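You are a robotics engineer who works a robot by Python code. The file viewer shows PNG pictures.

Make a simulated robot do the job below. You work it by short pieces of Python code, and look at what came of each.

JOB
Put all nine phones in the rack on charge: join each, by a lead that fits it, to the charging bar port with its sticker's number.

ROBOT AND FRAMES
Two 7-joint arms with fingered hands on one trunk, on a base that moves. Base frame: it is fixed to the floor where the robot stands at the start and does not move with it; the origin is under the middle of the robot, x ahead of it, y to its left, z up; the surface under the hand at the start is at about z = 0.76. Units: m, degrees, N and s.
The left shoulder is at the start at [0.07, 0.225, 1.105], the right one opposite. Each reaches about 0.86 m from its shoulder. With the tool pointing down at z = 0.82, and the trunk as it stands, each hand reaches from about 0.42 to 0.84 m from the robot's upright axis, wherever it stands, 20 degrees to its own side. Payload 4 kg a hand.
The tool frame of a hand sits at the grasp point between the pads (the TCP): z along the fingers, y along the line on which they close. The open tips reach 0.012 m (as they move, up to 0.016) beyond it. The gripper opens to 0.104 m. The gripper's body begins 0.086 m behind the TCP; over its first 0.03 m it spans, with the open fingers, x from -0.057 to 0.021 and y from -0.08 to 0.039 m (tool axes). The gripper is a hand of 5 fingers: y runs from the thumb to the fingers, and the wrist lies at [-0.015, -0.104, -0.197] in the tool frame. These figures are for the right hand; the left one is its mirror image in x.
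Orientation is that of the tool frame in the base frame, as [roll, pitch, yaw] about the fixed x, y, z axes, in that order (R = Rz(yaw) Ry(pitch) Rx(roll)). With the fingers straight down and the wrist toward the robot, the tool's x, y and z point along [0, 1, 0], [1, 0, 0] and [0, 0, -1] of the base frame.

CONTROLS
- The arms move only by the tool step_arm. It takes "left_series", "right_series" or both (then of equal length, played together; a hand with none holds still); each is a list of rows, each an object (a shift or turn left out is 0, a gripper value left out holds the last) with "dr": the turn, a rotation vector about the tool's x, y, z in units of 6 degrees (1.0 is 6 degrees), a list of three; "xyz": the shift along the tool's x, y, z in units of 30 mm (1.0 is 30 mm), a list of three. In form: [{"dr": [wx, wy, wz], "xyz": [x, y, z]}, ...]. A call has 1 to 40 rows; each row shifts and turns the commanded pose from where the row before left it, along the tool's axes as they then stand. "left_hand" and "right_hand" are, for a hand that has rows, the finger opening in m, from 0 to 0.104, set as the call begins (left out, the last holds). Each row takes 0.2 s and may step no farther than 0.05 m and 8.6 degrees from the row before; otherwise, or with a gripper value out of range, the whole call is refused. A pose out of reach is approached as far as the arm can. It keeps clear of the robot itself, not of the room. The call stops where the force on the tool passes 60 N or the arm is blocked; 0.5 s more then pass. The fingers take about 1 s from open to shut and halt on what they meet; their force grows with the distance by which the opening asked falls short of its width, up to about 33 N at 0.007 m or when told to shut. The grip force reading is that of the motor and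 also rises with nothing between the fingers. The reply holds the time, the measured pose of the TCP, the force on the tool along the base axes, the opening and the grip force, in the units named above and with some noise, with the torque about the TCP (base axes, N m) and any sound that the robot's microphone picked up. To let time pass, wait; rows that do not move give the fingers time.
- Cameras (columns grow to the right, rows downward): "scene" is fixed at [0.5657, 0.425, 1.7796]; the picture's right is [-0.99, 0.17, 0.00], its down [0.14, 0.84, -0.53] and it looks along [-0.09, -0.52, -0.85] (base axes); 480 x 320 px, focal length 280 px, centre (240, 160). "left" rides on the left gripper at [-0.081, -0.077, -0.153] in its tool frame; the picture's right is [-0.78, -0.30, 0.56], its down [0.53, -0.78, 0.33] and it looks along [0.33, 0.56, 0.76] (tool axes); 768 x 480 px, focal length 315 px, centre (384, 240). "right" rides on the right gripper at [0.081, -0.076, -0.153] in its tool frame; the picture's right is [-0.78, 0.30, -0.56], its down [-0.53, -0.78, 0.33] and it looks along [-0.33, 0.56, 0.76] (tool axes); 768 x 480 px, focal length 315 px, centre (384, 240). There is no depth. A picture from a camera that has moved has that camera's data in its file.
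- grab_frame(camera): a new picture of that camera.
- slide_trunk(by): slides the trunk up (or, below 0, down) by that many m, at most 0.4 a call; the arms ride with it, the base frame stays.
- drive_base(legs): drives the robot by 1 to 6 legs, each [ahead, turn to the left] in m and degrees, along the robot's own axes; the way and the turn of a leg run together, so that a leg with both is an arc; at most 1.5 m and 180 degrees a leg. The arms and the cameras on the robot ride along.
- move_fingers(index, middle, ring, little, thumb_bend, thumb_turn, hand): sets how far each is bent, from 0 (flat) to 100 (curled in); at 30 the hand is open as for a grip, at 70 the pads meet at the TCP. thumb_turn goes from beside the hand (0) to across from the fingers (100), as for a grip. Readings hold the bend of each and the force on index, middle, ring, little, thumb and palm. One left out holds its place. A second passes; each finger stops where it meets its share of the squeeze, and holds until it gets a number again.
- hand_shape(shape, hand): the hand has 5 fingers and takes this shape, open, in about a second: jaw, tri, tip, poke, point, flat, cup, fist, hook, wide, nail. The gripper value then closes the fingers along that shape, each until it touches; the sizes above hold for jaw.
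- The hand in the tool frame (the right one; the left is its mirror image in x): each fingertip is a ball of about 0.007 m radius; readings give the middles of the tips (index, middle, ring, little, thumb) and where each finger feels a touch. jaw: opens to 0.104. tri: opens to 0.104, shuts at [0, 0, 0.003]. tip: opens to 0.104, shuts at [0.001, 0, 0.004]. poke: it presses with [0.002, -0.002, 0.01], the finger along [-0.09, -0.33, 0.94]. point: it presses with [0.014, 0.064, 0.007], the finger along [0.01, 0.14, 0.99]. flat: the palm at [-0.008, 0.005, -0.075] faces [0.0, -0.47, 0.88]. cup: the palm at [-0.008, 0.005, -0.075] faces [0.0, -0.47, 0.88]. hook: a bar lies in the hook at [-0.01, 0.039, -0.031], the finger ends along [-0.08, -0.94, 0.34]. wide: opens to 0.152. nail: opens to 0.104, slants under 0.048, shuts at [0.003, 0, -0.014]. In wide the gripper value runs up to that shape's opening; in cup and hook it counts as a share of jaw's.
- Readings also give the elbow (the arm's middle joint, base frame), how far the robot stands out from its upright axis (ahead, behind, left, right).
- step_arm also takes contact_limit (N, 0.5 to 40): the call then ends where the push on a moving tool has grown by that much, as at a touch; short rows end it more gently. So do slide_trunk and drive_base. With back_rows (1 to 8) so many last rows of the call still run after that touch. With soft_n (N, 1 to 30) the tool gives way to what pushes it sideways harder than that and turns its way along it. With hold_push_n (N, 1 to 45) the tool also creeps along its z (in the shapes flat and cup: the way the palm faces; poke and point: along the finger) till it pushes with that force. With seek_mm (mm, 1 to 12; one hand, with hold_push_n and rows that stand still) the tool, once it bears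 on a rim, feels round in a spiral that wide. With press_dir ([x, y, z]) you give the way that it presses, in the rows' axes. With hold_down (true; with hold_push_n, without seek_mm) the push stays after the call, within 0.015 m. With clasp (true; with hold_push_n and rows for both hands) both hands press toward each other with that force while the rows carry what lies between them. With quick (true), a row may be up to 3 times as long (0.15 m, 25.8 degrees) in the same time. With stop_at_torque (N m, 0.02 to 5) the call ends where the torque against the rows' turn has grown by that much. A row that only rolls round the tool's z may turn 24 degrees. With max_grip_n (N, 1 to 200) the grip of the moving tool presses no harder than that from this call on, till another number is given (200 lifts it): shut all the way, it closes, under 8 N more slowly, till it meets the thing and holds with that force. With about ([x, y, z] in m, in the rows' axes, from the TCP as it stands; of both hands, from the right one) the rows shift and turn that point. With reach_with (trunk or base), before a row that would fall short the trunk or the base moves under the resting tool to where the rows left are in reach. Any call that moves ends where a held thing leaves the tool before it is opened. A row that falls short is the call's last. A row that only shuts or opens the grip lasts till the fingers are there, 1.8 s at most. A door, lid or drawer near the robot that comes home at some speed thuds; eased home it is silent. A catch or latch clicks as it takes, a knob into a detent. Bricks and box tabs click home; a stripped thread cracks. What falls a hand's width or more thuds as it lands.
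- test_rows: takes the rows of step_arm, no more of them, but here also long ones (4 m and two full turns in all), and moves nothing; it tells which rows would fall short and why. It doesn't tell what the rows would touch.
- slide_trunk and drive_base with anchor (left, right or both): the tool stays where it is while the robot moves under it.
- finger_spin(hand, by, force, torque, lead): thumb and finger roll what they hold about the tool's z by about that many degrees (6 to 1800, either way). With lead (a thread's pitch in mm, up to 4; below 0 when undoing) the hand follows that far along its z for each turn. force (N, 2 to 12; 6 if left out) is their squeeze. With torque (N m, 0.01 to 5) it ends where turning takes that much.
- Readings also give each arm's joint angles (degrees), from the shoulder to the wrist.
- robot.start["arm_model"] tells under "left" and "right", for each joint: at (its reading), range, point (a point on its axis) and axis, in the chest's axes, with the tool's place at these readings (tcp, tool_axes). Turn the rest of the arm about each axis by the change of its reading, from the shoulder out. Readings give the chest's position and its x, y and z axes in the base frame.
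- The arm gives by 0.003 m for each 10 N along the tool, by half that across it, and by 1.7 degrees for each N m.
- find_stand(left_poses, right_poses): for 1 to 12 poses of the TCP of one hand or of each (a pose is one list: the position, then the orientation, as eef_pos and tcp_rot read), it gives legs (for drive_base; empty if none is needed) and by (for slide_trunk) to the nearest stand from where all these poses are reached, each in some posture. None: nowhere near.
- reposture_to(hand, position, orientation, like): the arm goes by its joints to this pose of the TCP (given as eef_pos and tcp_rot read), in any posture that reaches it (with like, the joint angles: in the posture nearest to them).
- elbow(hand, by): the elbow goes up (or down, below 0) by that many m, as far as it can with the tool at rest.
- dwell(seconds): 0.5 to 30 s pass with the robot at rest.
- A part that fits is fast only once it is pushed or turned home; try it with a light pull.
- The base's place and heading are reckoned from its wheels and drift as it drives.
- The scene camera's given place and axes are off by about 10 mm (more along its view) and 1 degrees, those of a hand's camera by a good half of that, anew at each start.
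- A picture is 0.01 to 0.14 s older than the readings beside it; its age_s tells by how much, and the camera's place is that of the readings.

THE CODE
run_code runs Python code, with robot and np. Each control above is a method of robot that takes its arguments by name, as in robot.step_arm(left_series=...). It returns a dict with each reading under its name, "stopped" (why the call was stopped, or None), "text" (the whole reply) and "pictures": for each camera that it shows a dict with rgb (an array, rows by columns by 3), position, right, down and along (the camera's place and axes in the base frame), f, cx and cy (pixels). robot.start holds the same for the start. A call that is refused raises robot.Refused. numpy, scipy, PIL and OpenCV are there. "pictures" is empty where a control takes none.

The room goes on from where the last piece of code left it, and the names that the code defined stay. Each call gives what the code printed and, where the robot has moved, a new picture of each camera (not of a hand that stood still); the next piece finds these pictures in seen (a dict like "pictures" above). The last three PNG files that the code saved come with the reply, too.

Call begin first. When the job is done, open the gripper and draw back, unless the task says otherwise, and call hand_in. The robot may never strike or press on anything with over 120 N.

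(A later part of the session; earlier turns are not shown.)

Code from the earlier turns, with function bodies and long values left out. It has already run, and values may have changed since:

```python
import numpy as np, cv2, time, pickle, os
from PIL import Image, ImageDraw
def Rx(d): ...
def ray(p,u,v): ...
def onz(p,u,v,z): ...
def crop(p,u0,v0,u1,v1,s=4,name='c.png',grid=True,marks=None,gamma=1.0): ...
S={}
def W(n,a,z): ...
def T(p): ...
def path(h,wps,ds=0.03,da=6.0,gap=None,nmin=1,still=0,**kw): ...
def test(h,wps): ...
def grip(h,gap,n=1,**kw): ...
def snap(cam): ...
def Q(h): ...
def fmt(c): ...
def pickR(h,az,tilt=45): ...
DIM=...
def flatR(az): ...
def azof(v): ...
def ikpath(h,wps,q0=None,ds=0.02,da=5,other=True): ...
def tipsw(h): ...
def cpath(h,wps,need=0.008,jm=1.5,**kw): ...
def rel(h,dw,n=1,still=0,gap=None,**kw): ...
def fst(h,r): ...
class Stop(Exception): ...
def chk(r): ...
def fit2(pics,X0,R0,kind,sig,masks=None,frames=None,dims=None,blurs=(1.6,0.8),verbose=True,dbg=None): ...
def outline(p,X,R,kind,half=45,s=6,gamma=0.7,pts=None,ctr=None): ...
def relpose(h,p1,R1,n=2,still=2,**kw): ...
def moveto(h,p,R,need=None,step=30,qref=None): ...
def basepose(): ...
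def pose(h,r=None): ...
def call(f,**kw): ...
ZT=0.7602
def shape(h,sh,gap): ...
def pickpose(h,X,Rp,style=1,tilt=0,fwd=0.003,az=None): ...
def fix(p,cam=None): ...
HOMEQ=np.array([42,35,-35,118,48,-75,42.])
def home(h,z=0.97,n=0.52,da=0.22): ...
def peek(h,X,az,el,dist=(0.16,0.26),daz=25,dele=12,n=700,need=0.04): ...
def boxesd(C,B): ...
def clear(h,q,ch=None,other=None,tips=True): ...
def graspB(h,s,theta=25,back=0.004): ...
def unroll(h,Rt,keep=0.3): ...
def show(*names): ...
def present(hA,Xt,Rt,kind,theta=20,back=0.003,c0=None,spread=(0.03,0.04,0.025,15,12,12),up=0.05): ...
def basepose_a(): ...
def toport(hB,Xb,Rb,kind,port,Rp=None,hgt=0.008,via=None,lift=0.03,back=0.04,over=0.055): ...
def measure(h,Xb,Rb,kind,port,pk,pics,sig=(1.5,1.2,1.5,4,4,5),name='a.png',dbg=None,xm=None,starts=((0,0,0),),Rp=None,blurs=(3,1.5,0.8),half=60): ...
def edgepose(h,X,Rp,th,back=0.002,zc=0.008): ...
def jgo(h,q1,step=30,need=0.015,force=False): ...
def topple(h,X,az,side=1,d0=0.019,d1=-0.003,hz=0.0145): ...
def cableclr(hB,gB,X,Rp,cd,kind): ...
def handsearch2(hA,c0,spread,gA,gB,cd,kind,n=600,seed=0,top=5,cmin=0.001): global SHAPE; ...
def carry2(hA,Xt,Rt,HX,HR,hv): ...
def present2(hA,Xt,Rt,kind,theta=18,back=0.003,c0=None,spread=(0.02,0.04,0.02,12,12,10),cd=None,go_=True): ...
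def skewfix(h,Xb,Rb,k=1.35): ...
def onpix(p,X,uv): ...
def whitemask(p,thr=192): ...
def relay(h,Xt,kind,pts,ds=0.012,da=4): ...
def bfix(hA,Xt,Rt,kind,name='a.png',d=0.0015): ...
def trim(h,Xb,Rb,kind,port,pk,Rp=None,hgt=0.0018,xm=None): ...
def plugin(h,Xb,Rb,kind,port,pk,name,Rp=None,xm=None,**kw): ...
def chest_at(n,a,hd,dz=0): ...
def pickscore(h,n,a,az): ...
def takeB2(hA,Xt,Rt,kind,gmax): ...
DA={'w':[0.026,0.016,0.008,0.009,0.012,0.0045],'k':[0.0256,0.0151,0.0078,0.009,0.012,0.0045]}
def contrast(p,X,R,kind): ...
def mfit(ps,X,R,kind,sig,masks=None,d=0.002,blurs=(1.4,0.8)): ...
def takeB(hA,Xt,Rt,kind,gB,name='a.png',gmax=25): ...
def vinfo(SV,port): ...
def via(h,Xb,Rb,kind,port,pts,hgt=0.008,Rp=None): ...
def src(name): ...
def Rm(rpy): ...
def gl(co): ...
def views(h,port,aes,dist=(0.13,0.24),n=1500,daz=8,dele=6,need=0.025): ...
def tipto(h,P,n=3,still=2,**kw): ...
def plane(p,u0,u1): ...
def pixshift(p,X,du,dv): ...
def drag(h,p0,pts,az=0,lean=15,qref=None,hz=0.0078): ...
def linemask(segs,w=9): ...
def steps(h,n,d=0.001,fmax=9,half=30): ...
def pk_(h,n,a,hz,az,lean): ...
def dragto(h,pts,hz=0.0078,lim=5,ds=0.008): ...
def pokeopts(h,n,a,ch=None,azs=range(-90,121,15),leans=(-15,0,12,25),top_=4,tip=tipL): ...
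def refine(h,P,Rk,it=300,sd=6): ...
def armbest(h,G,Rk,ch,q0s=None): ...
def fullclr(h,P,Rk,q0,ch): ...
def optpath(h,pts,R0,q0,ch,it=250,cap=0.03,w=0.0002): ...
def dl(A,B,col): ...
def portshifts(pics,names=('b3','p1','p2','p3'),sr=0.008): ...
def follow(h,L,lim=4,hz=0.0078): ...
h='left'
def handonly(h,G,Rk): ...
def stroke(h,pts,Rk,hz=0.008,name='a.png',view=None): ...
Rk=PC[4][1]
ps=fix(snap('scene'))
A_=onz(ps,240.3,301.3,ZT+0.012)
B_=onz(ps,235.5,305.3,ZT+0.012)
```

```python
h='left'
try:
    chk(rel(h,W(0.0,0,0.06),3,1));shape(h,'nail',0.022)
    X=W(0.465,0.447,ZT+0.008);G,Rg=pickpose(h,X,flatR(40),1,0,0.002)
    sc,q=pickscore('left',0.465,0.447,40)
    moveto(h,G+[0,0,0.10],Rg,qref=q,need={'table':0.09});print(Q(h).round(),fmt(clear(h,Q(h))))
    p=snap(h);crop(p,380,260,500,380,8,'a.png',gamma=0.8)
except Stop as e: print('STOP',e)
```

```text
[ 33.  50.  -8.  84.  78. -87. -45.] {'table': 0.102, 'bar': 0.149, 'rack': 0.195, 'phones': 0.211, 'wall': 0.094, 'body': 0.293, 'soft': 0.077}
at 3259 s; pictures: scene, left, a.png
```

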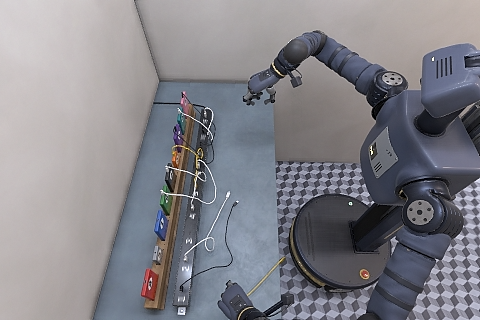

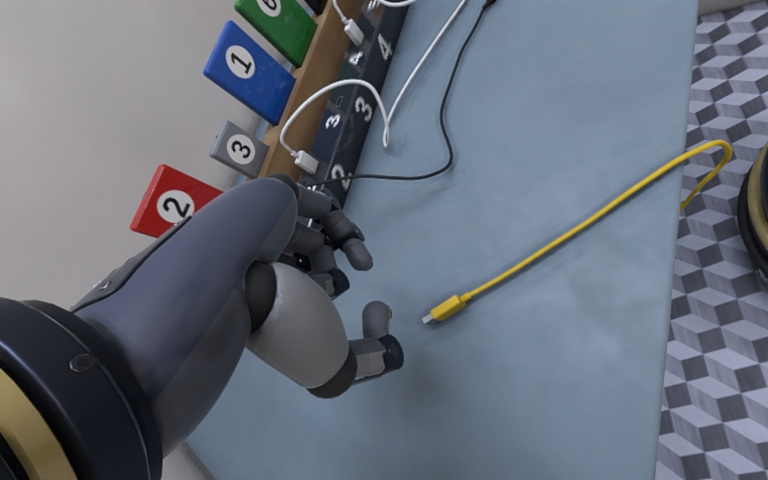

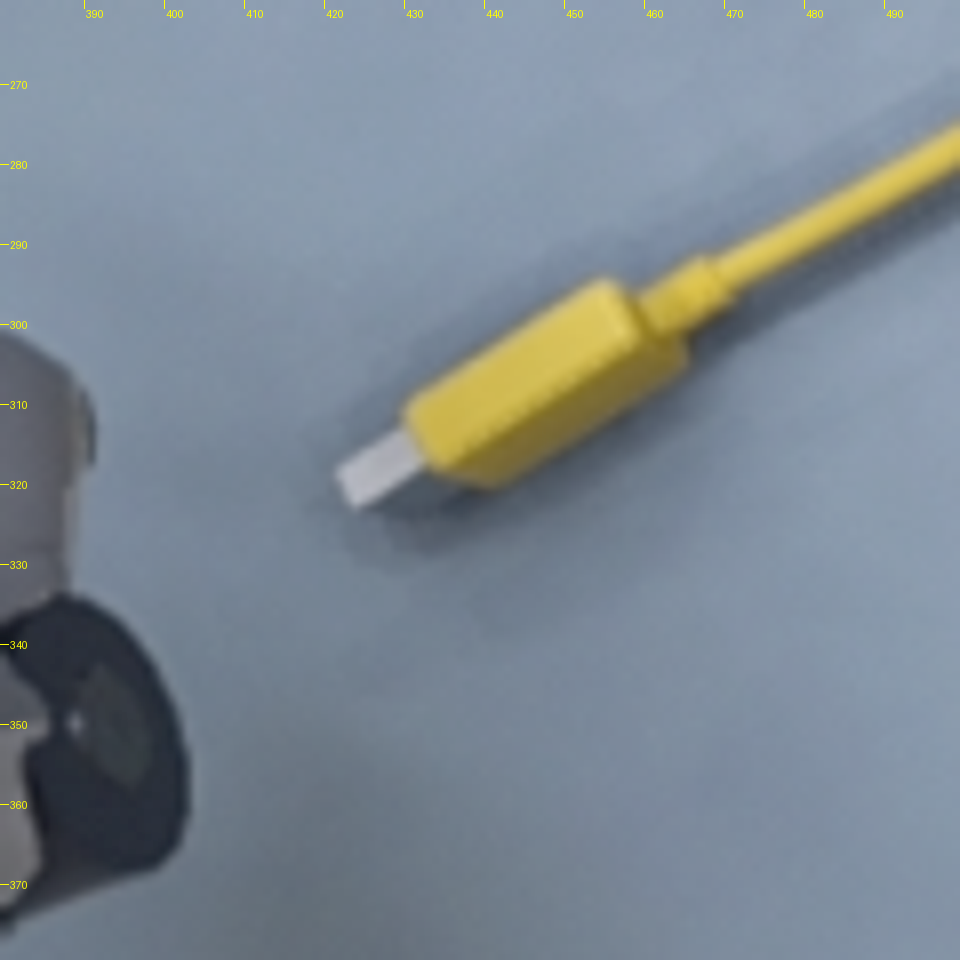

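```python
f=fix(p);A_=onz(f,444.5,306.5,ZT+0.016);B_=onz(f,431.5,314,ZT+0.016);X=A_-[0,0,0.008];R=flatR(azof(B_-A_))@Rx(90)
X,R=fit2([f],X,R,'A',(3,0,3,0,8,0),blurs=(1.6,0.8));print(T(X),azof(R[:,0]),R.round(2))
outline(f,X,R,'A',40,8).save('a.png')
```

```text
fit2 A x 0.1(0.1) z 0.3(0.0) P 2.1(0.2) rms 8.2 
[0.4623 0.4428 0.7682] 43.37350374378718 [[ 0.86 -0.    0.51]
 [ 0.51  0.   -0.86]
 [-0.    1.    0.  ]]
at 3259 s; pictures: a.png
```

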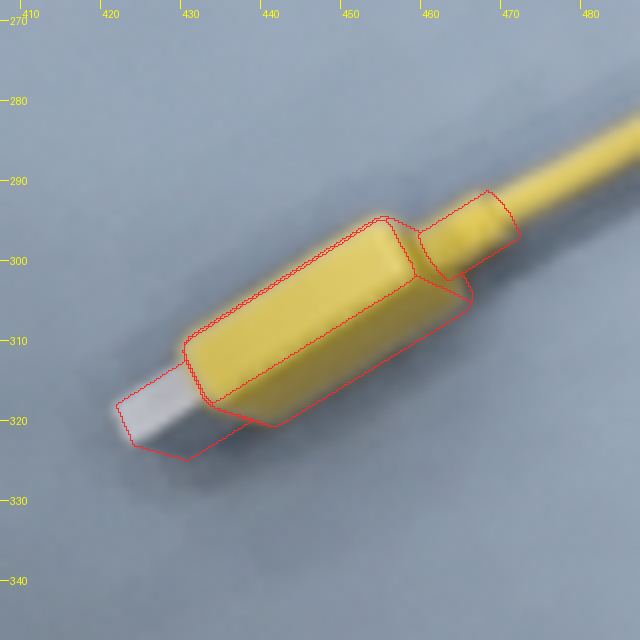

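```python
az=azof(R[:,0]);G,Rg=pickpose(h,X,flatR(az),1,0,0.001)
try:
    chk(relpose(h,G+[0,0,0.085],Rg,n=3,still=2))
    r=chk(path(h,[(G+[0,0,0.015],Rg),(G+[0,0,0.004],Rg),(G+[0,0,0.0003],Rg)],ds=0.025,still=1))
    r=grip(h,0.0,4,max_grip_n=8);fst(h,r)
    p=snap(h);outline(p,X,R,'A',50,6,pts=tipsw(h)).save('a.png')
except Stop as e: print('STOP',e)
```

```text
tips [[-0.0043, 0.0071, -0.0128], [-0.0029, -0.0124, -0.0152]] touch [[-0.0013, 0.0015, -0.0117], [-0.0021, -0.0065, -0.0135]] ff [6.5, 0.0, 0.0, 0.1, 6.3, 0.0] grip 7.5 gap 0.0029 h [ 8.1 10.5] F [0.1 0.1 0.1]
at 3265 s; pictures: scene, left, a.png
```

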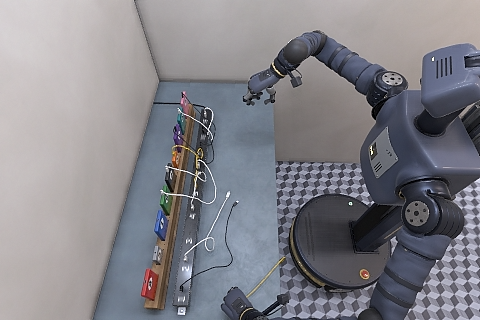

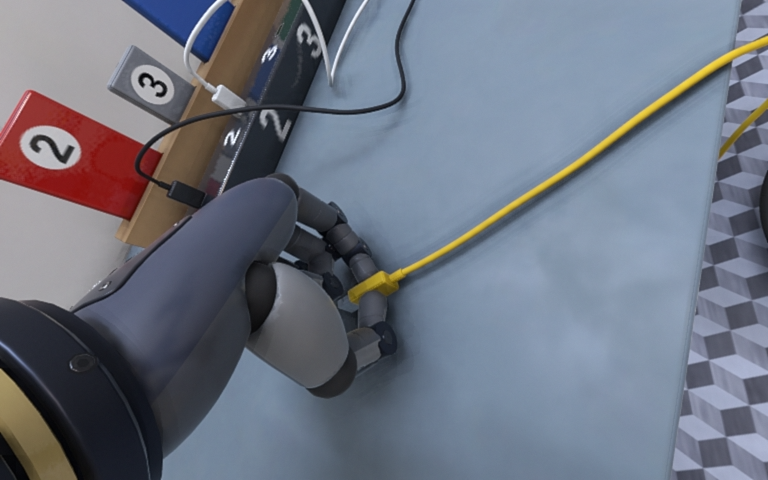

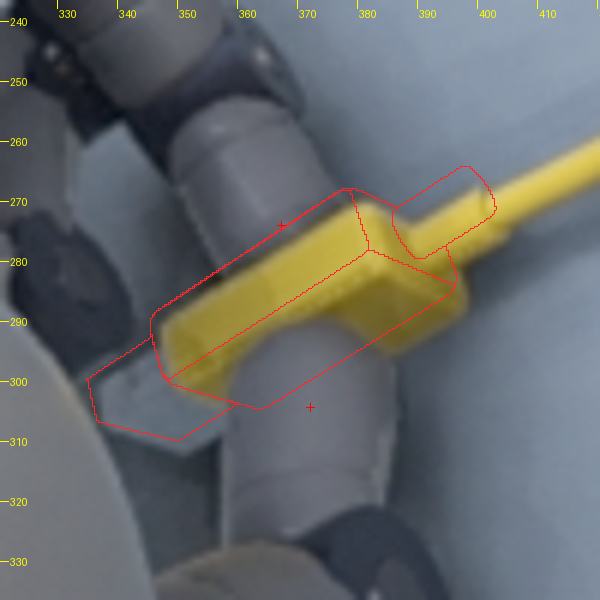

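```python
p0,R0=pose(h);Xe,Re=R0.T@(X-p0),R0.T@R;Xe[1]=-0.0025
def RA(az): return pickR('left',az,0)
try:
    home('right',1.05,n=0.36,da=0.30)
    wps=[(p0+[0,0,0.04],R0),(W(0.44,0.38,0.92),RA(38)),(W(0.39,0.31,1.05),RA(30)),(W(0.36,0.27,1.12),RA(25))]
    qs,m=ikpath(h,wps);print(fmt(m),qs[-1].round(),test(h,wps)[:100])
    if m['wall']<0.03: raise Stop('wall')
    r=chk(cpath(h,wps,ds=0.015,da=4,still=2));fst(h,r);print(Q(h).round())
except Stop as e: print('STOP',e)
```

```text
{'table': 0.042, 'bar': 0.116, 'rack': 0.182, 'phones': 0.212, 'wall': 0.099, 'body': 0.204, 'other': 0.395, 'jm': 1.0} [  72.   42.  -18.  107.   98. -114.   -4.] every row is in reach
left fingertips at the last pose, as now bent (base frame): [[0.407, 0.178, 1.
  tips [[-0.0043, 0.0071, -0.0128], [-0.0022, -0.0114, -0.0144]] touch [[-0.0019, 0.0011, -0.0115], [-0.0013, -0.0066, -0.0126]] ff [6.9, 0.1, 0.0, 0.0, 6.9, 0.1] grip 7.8 gap 0.0032 h [371.7 373.3] F [-0.1 -0.3  0.2] 
[  77.   52.  -30.  108.  104. -102.   -6.]
at 3277 s; pictures: scene, right, left
```

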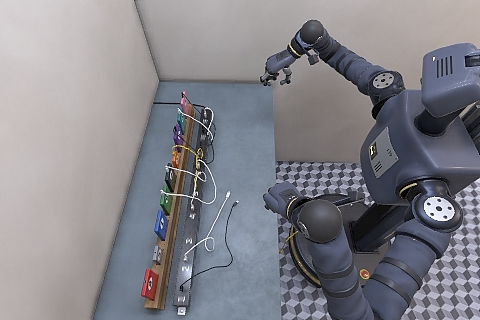

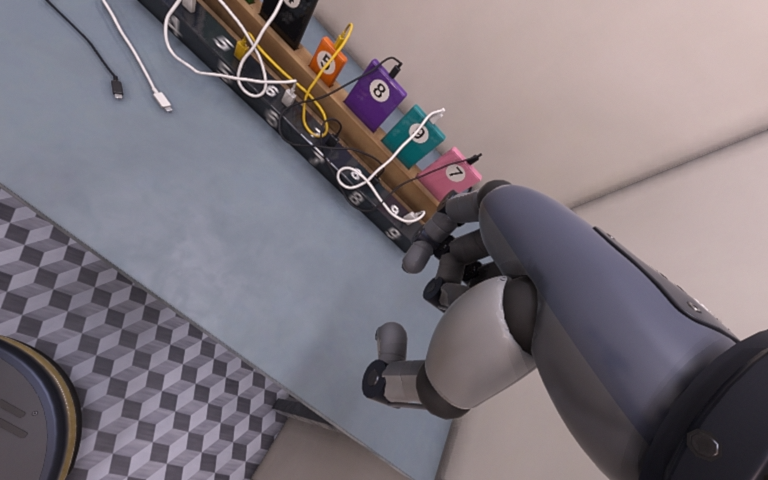

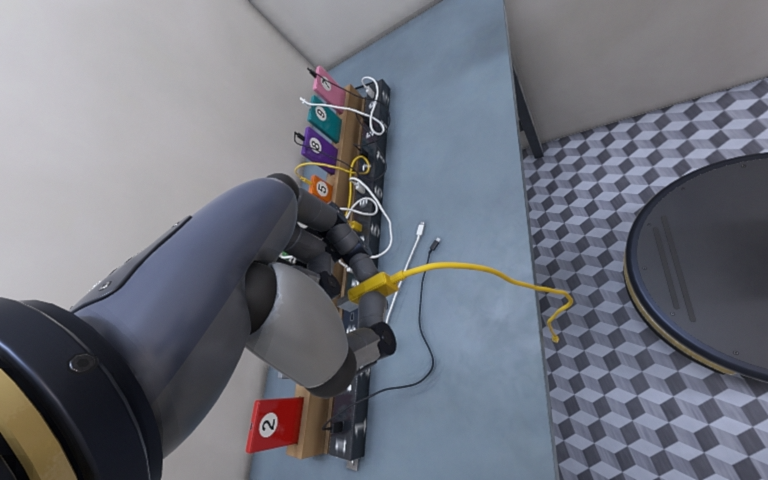

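```python
r=call(robot.slide_trunk,by=0.17);fst(h,r);print(T(pose(h)[0]),S['chest position'])
try:
    p=peek('right',W(0.32,0.25,0.86),-75,15,dist=(0.35,0.55),daz=25,dele=14,n=1500,need=0.06)
    pl=snap('left');Image.fromarray(p['rgb']).save('a.png')
except Stop as e: print('STOP',e)
```

```text
tips [[-0.0043, 0.0071, -0.0128], [-0.0022, -0.0114, -0.0144]] touch [[-0.0013, 0.0016, -0.0108], [-0.0012, -0.0063, -0.0126]] ff [6.9, 0.1, 0.0, 0.0, 7.0, 0.0] grip 7.9 gap 0.0032 h [539.5 541.1] F [ 0.2 -0.6  0.1] 
[0.3598 0.2698 1.287 ] [-0.0678, 0.0606, 1.2781]
at 3286 s; pictures: scene, right, left, a.png
```

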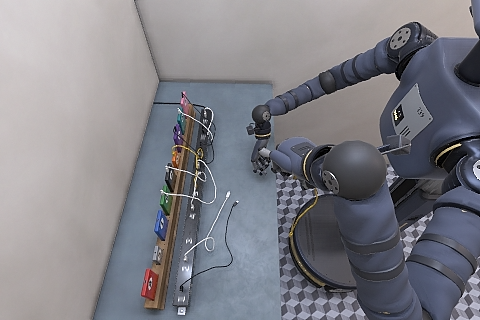

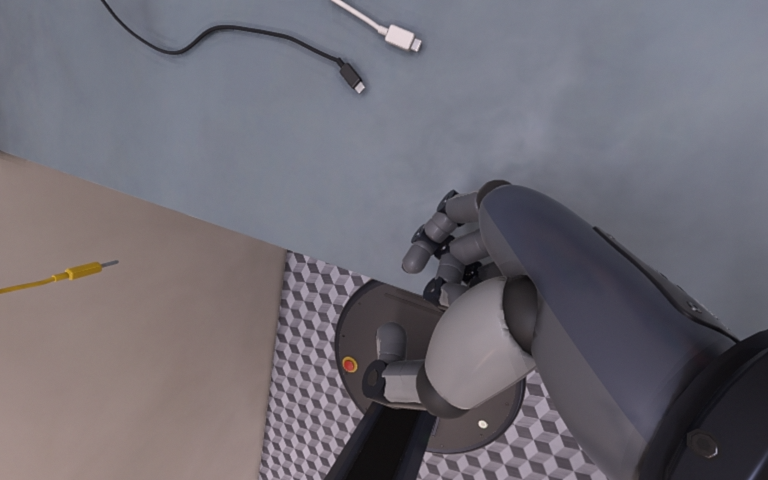

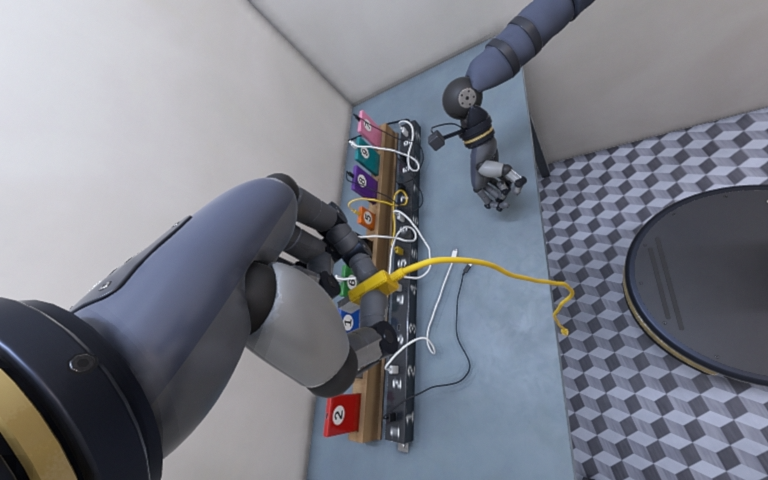

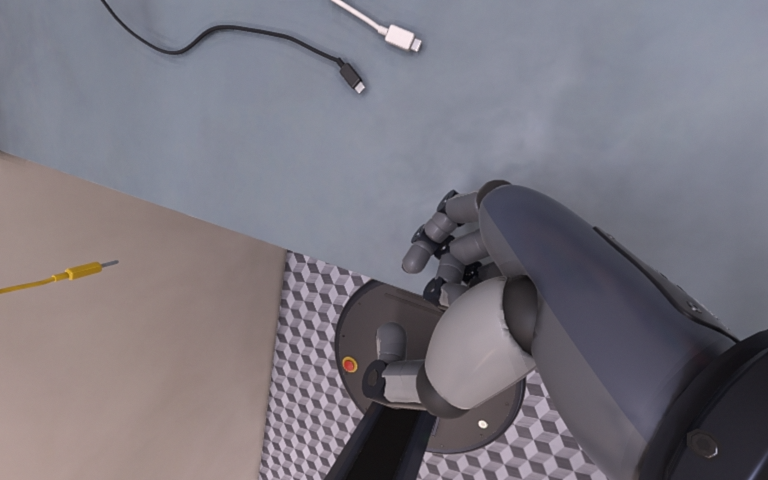

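```python
def tri(obs):
    A=np.zeros((3,3));b=np.zeros(3)
    for p,u,v in obs:
        o,r=ray(fix(p),u,v);M=np.eye(3)-np.outer(r,r);A+=M;b+=M@o
    return np.linalg.solve(A,b)
J=tri([(p,118,262),(pl,567,335)]);print('jack tip',T(J),'rel',T(J-pose('left')[0]))
try:
    moveto('right',W(0.30,-0.38,1.12),pickR('right',-80,0),qref=HOMEQ);print(Q('right').round(),fmt(clear('right',Q('right'))))
    p0,R0=pose(h);d=T(J-p0)
    wps=[(W(0.45,0.20,1.287),RA(30)),(W(0.50,0.02,1.287),RA(40)),(W(0.54,-0.10,1.28),RA(45))]
    qs,m=ikpath(h,wps);print(fmt(m),qs[-1].round(),test(h,wps)[:100])
except Stop as e: print('STOP',e)
```

```text
jack tip [0.3053 0.2525 0.8455] rel [-0.0538 -0.0171 -0.4426]
[ -8.  55.  43. 128.  73. -99.   5.] {'table': 0.367, 'bar': 0.449, 'rack': 0.479, 'phones': 0.457, 'wall': 0.074, 'body': 0.242, 'soft': 0.323}
{'table': 0.446, 'bar': 0.513, 'rack': 0.5, 'phones': 0.428, 'wall': 0.109, 'body': 0.189, 'other': 0.287, 'jm': 13.113} [ 98.  -9. -58.  49.  68. -82.  10.] every row is in reach
left fingertips at the last pose, as now bent (base frame): [[0.506, -0.221, 1
at 3293 s; pictures: scene, right
```

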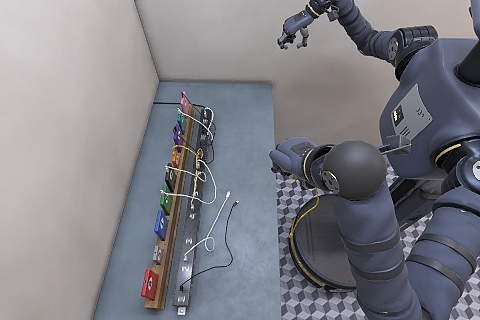

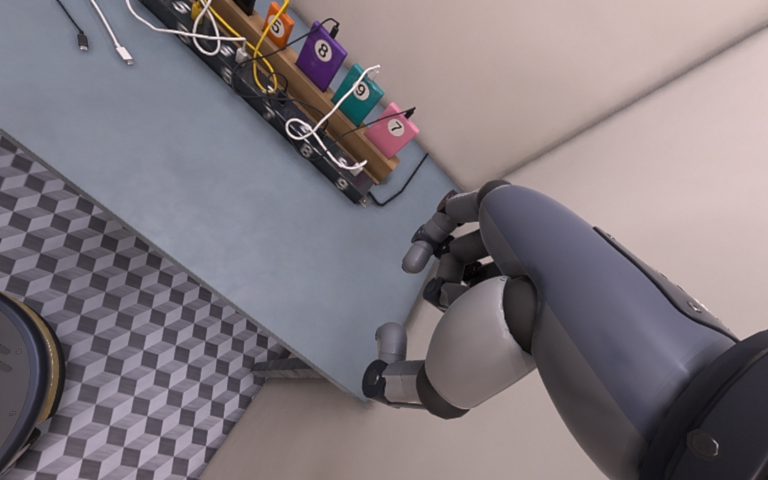

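```python
import os
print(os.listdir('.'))
for nme in ['call','look','top','guess','pickscore','pick','relay','putdown','topple','home']:
    try:
        print(src(nme)[1])
    except Exception as e:
        print(nme,'ERR',e)
```

```text
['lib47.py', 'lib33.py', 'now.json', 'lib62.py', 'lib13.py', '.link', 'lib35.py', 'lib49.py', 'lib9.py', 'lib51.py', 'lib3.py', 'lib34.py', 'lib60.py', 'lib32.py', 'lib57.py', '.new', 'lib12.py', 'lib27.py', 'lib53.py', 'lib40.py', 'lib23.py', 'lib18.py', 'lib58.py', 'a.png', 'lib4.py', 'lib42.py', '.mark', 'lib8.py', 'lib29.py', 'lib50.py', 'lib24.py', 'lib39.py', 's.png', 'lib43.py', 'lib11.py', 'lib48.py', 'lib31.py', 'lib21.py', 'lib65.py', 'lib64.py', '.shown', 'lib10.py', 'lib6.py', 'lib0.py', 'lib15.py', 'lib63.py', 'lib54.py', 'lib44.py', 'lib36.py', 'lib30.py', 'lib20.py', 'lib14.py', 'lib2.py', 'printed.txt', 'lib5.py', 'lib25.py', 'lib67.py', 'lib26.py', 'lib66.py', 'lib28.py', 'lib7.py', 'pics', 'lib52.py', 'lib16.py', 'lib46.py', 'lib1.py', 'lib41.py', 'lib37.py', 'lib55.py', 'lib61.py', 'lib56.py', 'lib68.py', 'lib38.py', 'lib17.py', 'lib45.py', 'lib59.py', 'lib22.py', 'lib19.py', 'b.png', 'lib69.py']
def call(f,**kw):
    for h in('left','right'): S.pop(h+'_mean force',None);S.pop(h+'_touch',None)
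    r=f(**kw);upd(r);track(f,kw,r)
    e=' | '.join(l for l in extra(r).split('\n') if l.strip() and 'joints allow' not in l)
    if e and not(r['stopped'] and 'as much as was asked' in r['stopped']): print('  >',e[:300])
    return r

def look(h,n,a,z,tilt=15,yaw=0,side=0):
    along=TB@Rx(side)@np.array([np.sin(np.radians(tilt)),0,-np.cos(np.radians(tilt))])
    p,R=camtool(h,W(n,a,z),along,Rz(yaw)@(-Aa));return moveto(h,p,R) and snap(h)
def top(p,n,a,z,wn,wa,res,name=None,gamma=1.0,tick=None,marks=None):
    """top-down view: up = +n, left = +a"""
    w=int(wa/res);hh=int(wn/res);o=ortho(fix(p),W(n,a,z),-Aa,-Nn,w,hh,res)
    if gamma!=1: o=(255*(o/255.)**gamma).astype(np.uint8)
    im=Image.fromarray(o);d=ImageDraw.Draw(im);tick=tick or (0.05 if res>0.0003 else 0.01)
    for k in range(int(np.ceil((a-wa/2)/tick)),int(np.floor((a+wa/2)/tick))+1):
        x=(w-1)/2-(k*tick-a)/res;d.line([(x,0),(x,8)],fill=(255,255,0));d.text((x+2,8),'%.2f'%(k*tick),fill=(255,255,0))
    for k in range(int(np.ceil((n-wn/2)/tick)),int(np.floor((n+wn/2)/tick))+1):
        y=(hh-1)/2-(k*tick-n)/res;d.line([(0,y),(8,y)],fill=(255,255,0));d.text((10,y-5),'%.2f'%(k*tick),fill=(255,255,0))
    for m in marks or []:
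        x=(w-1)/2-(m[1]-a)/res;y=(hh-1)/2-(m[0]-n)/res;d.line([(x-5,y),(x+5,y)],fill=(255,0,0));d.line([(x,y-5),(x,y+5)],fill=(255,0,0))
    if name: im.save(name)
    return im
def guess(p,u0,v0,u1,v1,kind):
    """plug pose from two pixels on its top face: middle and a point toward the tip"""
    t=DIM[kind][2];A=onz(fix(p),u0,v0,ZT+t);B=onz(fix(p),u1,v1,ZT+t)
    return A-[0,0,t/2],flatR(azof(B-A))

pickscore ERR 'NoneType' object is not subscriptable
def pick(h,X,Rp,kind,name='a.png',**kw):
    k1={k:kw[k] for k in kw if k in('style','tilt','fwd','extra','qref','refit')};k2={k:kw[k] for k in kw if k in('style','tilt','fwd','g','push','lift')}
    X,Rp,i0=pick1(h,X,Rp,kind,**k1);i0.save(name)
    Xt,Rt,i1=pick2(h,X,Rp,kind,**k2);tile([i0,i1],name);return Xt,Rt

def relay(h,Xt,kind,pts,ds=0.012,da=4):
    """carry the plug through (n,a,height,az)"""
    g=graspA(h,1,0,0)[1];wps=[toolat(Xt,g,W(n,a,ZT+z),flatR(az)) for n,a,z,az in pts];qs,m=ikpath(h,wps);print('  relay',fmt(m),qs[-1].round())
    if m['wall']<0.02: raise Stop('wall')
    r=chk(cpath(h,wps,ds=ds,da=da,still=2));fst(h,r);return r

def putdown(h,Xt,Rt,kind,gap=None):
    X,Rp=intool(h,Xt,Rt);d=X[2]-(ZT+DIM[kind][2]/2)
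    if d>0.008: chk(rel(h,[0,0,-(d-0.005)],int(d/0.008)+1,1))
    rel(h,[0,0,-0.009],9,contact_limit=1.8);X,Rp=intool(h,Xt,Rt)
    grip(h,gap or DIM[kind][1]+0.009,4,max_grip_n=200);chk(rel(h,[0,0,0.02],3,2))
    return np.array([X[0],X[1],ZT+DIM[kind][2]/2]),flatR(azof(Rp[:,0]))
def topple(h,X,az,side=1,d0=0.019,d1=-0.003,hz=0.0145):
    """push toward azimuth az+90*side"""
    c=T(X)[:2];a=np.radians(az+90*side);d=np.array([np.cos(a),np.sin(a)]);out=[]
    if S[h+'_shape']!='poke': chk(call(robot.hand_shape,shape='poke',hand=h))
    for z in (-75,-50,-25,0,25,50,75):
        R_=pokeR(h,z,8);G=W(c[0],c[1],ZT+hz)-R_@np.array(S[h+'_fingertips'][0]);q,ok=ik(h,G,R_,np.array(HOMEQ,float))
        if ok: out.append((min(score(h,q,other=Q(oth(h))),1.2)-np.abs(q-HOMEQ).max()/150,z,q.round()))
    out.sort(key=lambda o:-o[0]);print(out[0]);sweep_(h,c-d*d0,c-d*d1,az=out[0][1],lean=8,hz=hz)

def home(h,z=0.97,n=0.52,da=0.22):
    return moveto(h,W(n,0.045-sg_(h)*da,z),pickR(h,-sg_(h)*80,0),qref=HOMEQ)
at 3293 s; pictures: none, as the robot has not moved
```

```python
import inspect, re
def src2(nme):
    out=None
    for k in range(0,200):
        f='lib%d.py'%k
        if not os.path.exists(f): continue
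        s=open(f).read()
        m=list(re.finditer(r'^def %s\(.*?(?=^\S|\Z)'%nme,s,flags=re.S|re.M))
        if m:
            # extend to whole def
            st=m[-1].start();lines=s[st:].split('\n');body=[lines[0]]
            for l in lines[1:]:
                if l and not l[0].isspace(): break
                body.append(l)
            out='\n'.join(body)
    return out
for nme in ['cpath','ikpath','moveto','rel','grip','pickR','flatR','graspA','toolat','intool','pick1','pick2','fst','chk','sweep','basepose','RA']:
    print(src2(nme))
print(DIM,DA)
```

```text
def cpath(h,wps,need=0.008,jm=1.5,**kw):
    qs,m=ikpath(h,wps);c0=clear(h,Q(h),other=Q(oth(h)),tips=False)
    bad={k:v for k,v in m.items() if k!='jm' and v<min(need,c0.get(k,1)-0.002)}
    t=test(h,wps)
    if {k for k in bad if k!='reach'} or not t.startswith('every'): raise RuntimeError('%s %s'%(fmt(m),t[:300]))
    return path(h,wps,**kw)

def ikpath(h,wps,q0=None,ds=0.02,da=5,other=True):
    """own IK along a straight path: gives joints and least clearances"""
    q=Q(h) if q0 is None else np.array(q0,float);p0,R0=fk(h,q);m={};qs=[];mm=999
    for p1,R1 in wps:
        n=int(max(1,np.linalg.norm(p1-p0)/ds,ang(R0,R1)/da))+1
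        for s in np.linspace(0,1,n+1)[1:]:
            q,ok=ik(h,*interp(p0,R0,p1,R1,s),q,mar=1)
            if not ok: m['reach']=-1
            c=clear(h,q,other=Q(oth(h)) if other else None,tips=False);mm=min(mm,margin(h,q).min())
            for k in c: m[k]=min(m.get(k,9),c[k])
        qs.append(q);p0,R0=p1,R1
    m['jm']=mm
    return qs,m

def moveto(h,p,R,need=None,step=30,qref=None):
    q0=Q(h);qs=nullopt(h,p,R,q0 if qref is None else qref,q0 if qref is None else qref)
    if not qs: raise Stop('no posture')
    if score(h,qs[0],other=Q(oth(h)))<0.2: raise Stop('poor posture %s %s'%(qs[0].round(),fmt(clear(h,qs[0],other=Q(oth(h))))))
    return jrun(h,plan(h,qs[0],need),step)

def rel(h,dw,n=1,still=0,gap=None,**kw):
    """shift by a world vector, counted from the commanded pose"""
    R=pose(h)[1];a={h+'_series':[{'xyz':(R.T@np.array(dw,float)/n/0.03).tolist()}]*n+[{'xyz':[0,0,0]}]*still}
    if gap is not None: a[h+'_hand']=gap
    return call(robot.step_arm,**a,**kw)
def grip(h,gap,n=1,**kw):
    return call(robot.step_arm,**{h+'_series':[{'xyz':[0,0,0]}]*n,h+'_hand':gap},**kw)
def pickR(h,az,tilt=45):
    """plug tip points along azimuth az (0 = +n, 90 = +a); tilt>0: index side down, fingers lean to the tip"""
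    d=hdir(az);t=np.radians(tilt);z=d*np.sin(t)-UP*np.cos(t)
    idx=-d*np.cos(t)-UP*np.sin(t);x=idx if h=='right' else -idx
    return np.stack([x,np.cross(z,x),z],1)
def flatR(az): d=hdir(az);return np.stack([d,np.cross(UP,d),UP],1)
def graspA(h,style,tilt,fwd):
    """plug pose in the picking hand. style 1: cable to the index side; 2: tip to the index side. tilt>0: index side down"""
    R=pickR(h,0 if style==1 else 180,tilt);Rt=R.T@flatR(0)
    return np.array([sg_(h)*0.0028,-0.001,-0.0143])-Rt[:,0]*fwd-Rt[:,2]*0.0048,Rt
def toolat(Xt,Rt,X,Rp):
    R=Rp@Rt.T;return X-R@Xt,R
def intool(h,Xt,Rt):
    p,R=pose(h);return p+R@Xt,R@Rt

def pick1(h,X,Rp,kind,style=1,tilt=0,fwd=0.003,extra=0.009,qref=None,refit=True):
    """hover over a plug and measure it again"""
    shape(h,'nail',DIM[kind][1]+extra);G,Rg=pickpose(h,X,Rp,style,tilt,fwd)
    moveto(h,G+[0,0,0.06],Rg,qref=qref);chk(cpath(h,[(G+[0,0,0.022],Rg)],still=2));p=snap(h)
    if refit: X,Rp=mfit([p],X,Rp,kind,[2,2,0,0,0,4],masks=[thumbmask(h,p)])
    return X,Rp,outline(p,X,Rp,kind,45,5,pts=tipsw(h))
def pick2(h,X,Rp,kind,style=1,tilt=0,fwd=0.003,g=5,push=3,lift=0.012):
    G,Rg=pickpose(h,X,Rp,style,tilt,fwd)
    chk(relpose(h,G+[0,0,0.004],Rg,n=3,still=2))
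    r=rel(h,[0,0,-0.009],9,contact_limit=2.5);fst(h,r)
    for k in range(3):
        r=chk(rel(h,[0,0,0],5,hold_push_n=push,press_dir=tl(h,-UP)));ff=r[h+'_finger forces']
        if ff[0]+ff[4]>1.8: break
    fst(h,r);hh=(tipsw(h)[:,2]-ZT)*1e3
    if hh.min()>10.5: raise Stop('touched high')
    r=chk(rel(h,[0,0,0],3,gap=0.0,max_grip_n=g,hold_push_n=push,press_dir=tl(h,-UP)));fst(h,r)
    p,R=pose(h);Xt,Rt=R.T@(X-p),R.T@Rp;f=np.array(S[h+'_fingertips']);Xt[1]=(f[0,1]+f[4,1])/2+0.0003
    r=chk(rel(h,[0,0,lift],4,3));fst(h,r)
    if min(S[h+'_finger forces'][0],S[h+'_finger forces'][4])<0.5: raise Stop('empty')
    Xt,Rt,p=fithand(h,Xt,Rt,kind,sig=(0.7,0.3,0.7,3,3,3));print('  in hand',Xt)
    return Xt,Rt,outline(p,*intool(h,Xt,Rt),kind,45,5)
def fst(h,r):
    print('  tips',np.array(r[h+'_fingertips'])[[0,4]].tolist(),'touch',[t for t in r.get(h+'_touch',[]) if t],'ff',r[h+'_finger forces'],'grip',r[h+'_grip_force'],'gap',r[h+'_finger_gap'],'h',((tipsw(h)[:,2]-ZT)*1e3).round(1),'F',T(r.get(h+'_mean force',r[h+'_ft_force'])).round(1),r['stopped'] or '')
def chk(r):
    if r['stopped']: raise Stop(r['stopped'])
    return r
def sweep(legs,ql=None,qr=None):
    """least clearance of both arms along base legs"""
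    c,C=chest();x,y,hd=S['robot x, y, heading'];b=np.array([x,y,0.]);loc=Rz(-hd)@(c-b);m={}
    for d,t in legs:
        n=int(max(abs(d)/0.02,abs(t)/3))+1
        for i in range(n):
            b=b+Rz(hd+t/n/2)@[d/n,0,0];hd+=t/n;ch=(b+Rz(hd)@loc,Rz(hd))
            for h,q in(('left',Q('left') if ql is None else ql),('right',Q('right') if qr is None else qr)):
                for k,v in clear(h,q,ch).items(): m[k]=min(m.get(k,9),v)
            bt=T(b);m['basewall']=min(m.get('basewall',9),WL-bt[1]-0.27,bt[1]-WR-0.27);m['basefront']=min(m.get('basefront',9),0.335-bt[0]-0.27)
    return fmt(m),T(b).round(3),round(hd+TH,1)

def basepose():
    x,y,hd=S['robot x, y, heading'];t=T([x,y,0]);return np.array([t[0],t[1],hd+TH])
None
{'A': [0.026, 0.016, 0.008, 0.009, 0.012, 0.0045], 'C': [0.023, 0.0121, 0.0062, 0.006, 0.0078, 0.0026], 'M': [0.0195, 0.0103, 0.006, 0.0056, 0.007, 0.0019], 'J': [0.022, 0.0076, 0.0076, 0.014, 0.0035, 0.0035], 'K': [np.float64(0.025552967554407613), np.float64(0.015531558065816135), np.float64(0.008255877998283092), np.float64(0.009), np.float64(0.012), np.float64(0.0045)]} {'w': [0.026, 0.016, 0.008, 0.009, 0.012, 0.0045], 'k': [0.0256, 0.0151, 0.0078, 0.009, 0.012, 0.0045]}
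at 3293 s; pictures: none, as the robot has not moved
```

```python
for nme in ['present2','takeB','skewfix','via','toport','views','measure','plugin','steps','release','plugged','portR','fitboth','mfit','pixshift']:
    print(src2(nme))
```

```text
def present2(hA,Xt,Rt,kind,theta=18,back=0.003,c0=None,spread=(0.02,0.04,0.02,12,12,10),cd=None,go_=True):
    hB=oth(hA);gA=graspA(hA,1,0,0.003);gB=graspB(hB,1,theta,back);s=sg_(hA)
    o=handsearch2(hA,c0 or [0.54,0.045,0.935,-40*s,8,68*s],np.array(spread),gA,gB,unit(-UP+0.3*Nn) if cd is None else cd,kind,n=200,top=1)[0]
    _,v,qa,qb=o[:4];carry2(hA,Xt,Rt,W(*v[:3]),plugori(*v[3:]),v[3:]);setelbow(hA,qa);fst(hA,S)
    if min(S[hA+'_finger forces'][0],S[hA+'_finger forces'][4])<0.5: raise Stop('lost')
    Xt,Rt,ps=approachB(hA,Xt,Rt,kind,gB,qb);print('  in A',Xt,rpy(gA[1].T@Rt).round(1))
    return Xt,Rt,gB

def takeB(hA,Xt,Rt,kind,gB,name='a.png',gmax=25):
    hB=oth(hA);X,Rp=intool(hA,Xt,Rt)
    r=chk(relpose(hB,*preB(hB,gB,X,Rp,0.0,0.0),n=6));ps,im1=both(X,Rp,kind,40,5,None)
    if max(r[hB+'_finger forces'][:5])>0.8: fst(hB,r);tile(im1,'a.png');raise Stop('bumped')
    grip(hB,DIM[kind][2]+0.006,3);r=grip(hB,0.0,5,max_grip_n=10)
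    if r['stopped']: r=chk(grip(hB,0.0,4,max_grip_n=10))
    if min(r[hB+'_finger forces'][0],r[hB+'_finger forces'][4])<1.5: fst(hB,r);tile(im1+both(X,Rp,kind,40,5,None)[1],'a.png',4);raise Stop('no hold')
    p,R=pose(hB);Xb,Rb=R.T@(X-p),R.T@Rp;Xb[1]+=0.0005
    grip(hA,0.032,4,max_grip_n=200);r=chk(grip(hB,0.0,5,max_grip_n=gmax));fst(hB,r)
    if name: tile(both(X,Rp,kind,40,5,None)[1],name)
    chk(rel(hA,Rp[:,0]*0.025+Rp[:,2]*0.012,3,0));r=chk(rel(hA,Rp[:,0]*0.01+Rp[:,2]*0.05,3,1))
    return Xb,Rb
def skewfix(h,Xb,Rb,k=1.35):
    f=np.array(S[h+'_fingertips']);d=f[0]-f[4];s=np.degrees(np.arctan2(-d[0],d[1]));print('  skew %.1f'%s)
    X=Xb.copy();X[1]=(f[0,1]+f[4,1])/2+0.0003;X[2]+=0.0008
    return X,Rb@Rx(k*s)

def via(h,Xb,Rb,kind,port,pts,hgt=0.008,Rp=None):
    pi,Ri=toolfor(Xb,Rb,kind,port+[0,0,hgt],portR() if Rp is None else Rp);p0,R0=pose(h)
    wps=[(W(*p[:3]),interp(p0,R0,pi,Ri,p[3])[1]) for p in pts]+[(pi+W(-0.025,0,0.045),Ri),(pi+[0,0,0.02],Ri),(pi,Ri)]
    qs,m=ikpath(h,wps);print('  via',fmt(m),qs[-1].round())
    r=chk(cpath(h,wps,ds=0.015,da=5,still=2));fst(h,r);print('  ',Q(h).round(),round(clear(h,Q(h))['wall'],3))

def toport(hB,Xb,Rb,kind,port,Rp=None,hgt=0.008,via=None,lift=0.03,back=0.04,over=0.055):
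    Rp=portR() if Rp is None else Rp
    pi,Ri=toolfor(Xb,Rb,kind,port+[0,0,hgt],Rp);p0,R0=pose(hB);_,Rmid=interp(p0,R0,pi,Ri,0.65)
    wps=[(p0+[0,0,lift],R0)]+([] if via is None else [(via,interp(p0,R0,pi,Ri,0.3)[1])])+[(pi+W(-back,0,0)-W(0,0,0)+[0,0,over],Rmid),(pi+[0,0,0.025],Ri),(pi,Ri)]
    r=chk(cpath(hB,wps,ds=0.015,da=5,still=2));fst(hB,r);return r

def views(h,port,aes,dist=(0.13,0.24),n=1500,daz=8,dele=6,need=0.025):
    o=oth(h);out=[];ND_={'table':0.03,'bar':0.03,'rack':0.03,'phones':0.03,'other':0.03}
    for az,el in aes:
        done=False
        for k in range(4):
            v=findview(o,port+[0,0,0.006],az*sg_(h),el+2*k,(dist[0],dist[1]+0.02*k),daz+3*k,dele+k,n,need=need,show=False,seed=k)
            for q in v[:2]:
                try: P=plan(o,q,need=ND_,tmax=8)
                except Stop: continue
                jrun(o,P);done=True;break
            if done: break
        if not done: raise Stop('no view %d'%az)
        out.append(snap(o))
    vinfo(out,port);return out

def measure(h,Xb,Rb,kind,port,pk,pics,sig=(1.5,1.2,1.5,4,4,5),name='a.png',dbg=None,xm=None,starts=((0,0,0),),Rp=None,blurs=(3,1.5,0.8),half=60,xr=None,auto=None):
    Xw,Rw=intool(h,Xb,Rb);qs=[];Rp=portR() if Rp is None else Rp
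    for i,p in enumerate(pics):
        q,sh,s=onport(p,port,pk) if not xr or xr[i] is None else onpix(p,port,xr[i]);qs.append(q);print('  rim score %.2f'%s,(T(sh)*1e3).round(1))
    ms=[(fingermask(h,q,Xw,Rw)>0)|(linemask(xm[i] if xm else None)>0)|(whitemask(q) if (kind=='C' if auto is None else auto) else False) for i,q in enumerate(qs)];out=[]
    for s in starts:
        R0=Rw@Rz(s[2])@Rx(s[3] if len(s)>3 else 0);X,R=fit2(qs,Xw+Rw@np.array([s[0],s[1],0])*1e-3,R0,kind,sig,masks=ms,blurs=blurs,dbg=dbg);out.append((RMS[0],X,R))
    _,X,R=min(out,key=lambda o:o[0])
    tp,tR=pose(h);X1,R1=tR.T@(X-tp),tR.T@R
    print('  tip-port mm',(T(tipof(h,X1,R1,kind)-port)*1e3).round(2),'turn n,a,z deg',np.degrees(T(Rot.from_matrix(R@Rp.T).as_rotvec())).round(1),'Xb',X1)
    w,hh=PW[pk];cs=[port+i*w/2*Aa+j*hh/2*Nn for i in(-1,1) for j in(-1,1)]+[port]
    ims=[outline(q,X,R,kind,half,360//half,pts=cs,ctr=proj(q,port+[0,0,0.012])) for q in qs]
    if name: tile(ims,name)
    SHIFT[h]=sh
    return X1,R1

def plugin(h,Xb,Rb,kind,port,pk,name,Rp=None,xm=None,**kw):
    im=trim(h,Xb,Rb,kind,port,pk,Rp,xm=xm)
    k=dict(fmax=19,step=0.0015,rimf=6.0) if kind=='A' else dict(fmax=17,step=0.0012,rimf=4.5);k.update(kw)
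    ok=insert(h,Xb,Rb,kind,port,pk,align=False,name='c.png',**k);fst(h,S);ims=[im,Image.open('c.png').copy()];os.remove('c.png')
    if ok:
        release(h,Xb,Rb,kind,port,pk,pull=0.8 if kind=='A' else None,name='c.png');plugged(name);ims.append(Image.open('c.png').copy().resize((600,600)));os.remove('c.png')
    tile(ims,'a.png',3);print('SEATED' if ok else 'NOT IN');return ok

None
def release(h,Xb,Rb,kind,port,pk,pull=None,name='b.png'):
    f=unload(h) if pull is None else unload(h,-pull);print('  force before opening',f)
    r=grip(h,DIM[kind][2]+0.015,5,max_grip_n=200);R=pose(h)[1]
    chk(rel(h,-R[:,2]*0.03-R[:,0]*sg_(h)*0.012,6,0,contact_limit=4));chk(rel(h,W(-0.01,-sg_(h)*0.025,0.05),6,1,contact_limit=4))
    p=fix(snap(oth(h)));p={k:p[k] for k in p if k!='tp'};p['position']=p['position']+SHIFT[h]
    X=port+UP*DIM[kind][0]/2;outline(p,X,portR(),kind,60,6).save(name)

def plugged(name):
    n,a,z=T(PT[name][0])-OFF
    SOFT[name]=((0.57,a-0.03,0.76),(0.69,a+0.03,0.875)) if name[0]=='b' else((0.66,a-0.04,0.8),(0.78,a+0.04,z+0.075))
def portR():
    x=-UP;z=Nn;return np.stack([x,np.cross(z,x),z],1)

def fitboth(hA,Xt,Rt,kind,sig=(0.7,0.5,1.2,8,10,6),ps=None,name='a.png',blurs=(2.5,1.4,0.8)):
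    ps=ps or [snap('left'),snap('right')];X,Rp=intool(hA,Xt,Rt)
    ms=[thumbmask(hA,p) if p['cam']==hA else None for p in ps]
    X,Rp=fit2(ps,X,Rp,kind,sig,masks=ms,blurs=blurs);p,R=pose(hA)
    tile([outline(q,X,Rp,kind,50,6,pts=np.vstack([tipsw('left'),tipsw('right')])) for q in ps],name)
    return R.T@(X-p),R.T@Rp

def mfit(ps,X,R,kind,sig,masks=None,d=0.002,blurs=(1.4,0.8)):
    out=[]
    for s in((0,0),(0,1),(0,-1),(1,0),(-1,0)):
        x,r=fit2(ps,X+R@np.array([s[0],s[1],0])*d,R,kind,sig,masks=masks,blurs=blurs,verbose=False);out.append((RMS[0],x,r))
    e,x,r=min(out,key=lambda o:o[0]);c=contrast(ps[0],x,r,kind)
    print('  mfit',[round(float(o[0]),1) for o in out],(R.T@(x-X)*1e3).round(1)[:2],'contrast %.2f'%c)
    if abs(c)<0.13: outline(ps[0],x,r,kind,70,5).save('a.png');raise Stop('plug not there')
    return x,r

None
at 3293 s; pictures: none, as the robot has not moved
```

```python
ps=snap('scene');Image.fromarray(ps['rgb']).resize((1440,960),Image.LANCZOS).save('s.png')
pr=snap('right');Image.fromarray(pr['rgb']).save('a.png')
pl=snap('left');Image.fromarray(pl['rgb']).save('b.png')
print(T(pose('left')[0]),T(pose('right')[0]),basepose(),Q('left').round(),Q('right').round());fst('left',S)
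print(Xe,Re.round(2))
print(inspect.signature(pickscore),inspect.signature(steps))
```

```text
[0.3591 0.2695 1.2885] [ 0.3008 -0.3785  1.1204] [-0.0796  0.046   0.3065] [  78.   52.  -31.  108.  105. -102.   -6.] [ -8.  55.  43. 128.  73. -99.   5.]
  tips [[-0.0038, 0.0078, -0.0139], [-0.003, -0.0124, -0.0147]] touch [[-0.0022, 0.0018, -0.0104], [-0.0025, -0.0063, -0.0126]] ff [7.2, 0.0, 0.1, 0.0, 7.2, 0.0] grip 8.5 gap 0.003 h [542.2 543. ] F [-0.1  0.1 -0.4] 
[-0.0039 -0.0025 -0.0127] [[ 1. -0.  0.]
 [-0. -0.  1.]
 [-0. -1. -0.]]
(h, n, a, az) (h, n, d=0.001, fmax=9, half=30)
at 3293 s; pictures: s.png, a.png, b.png
```

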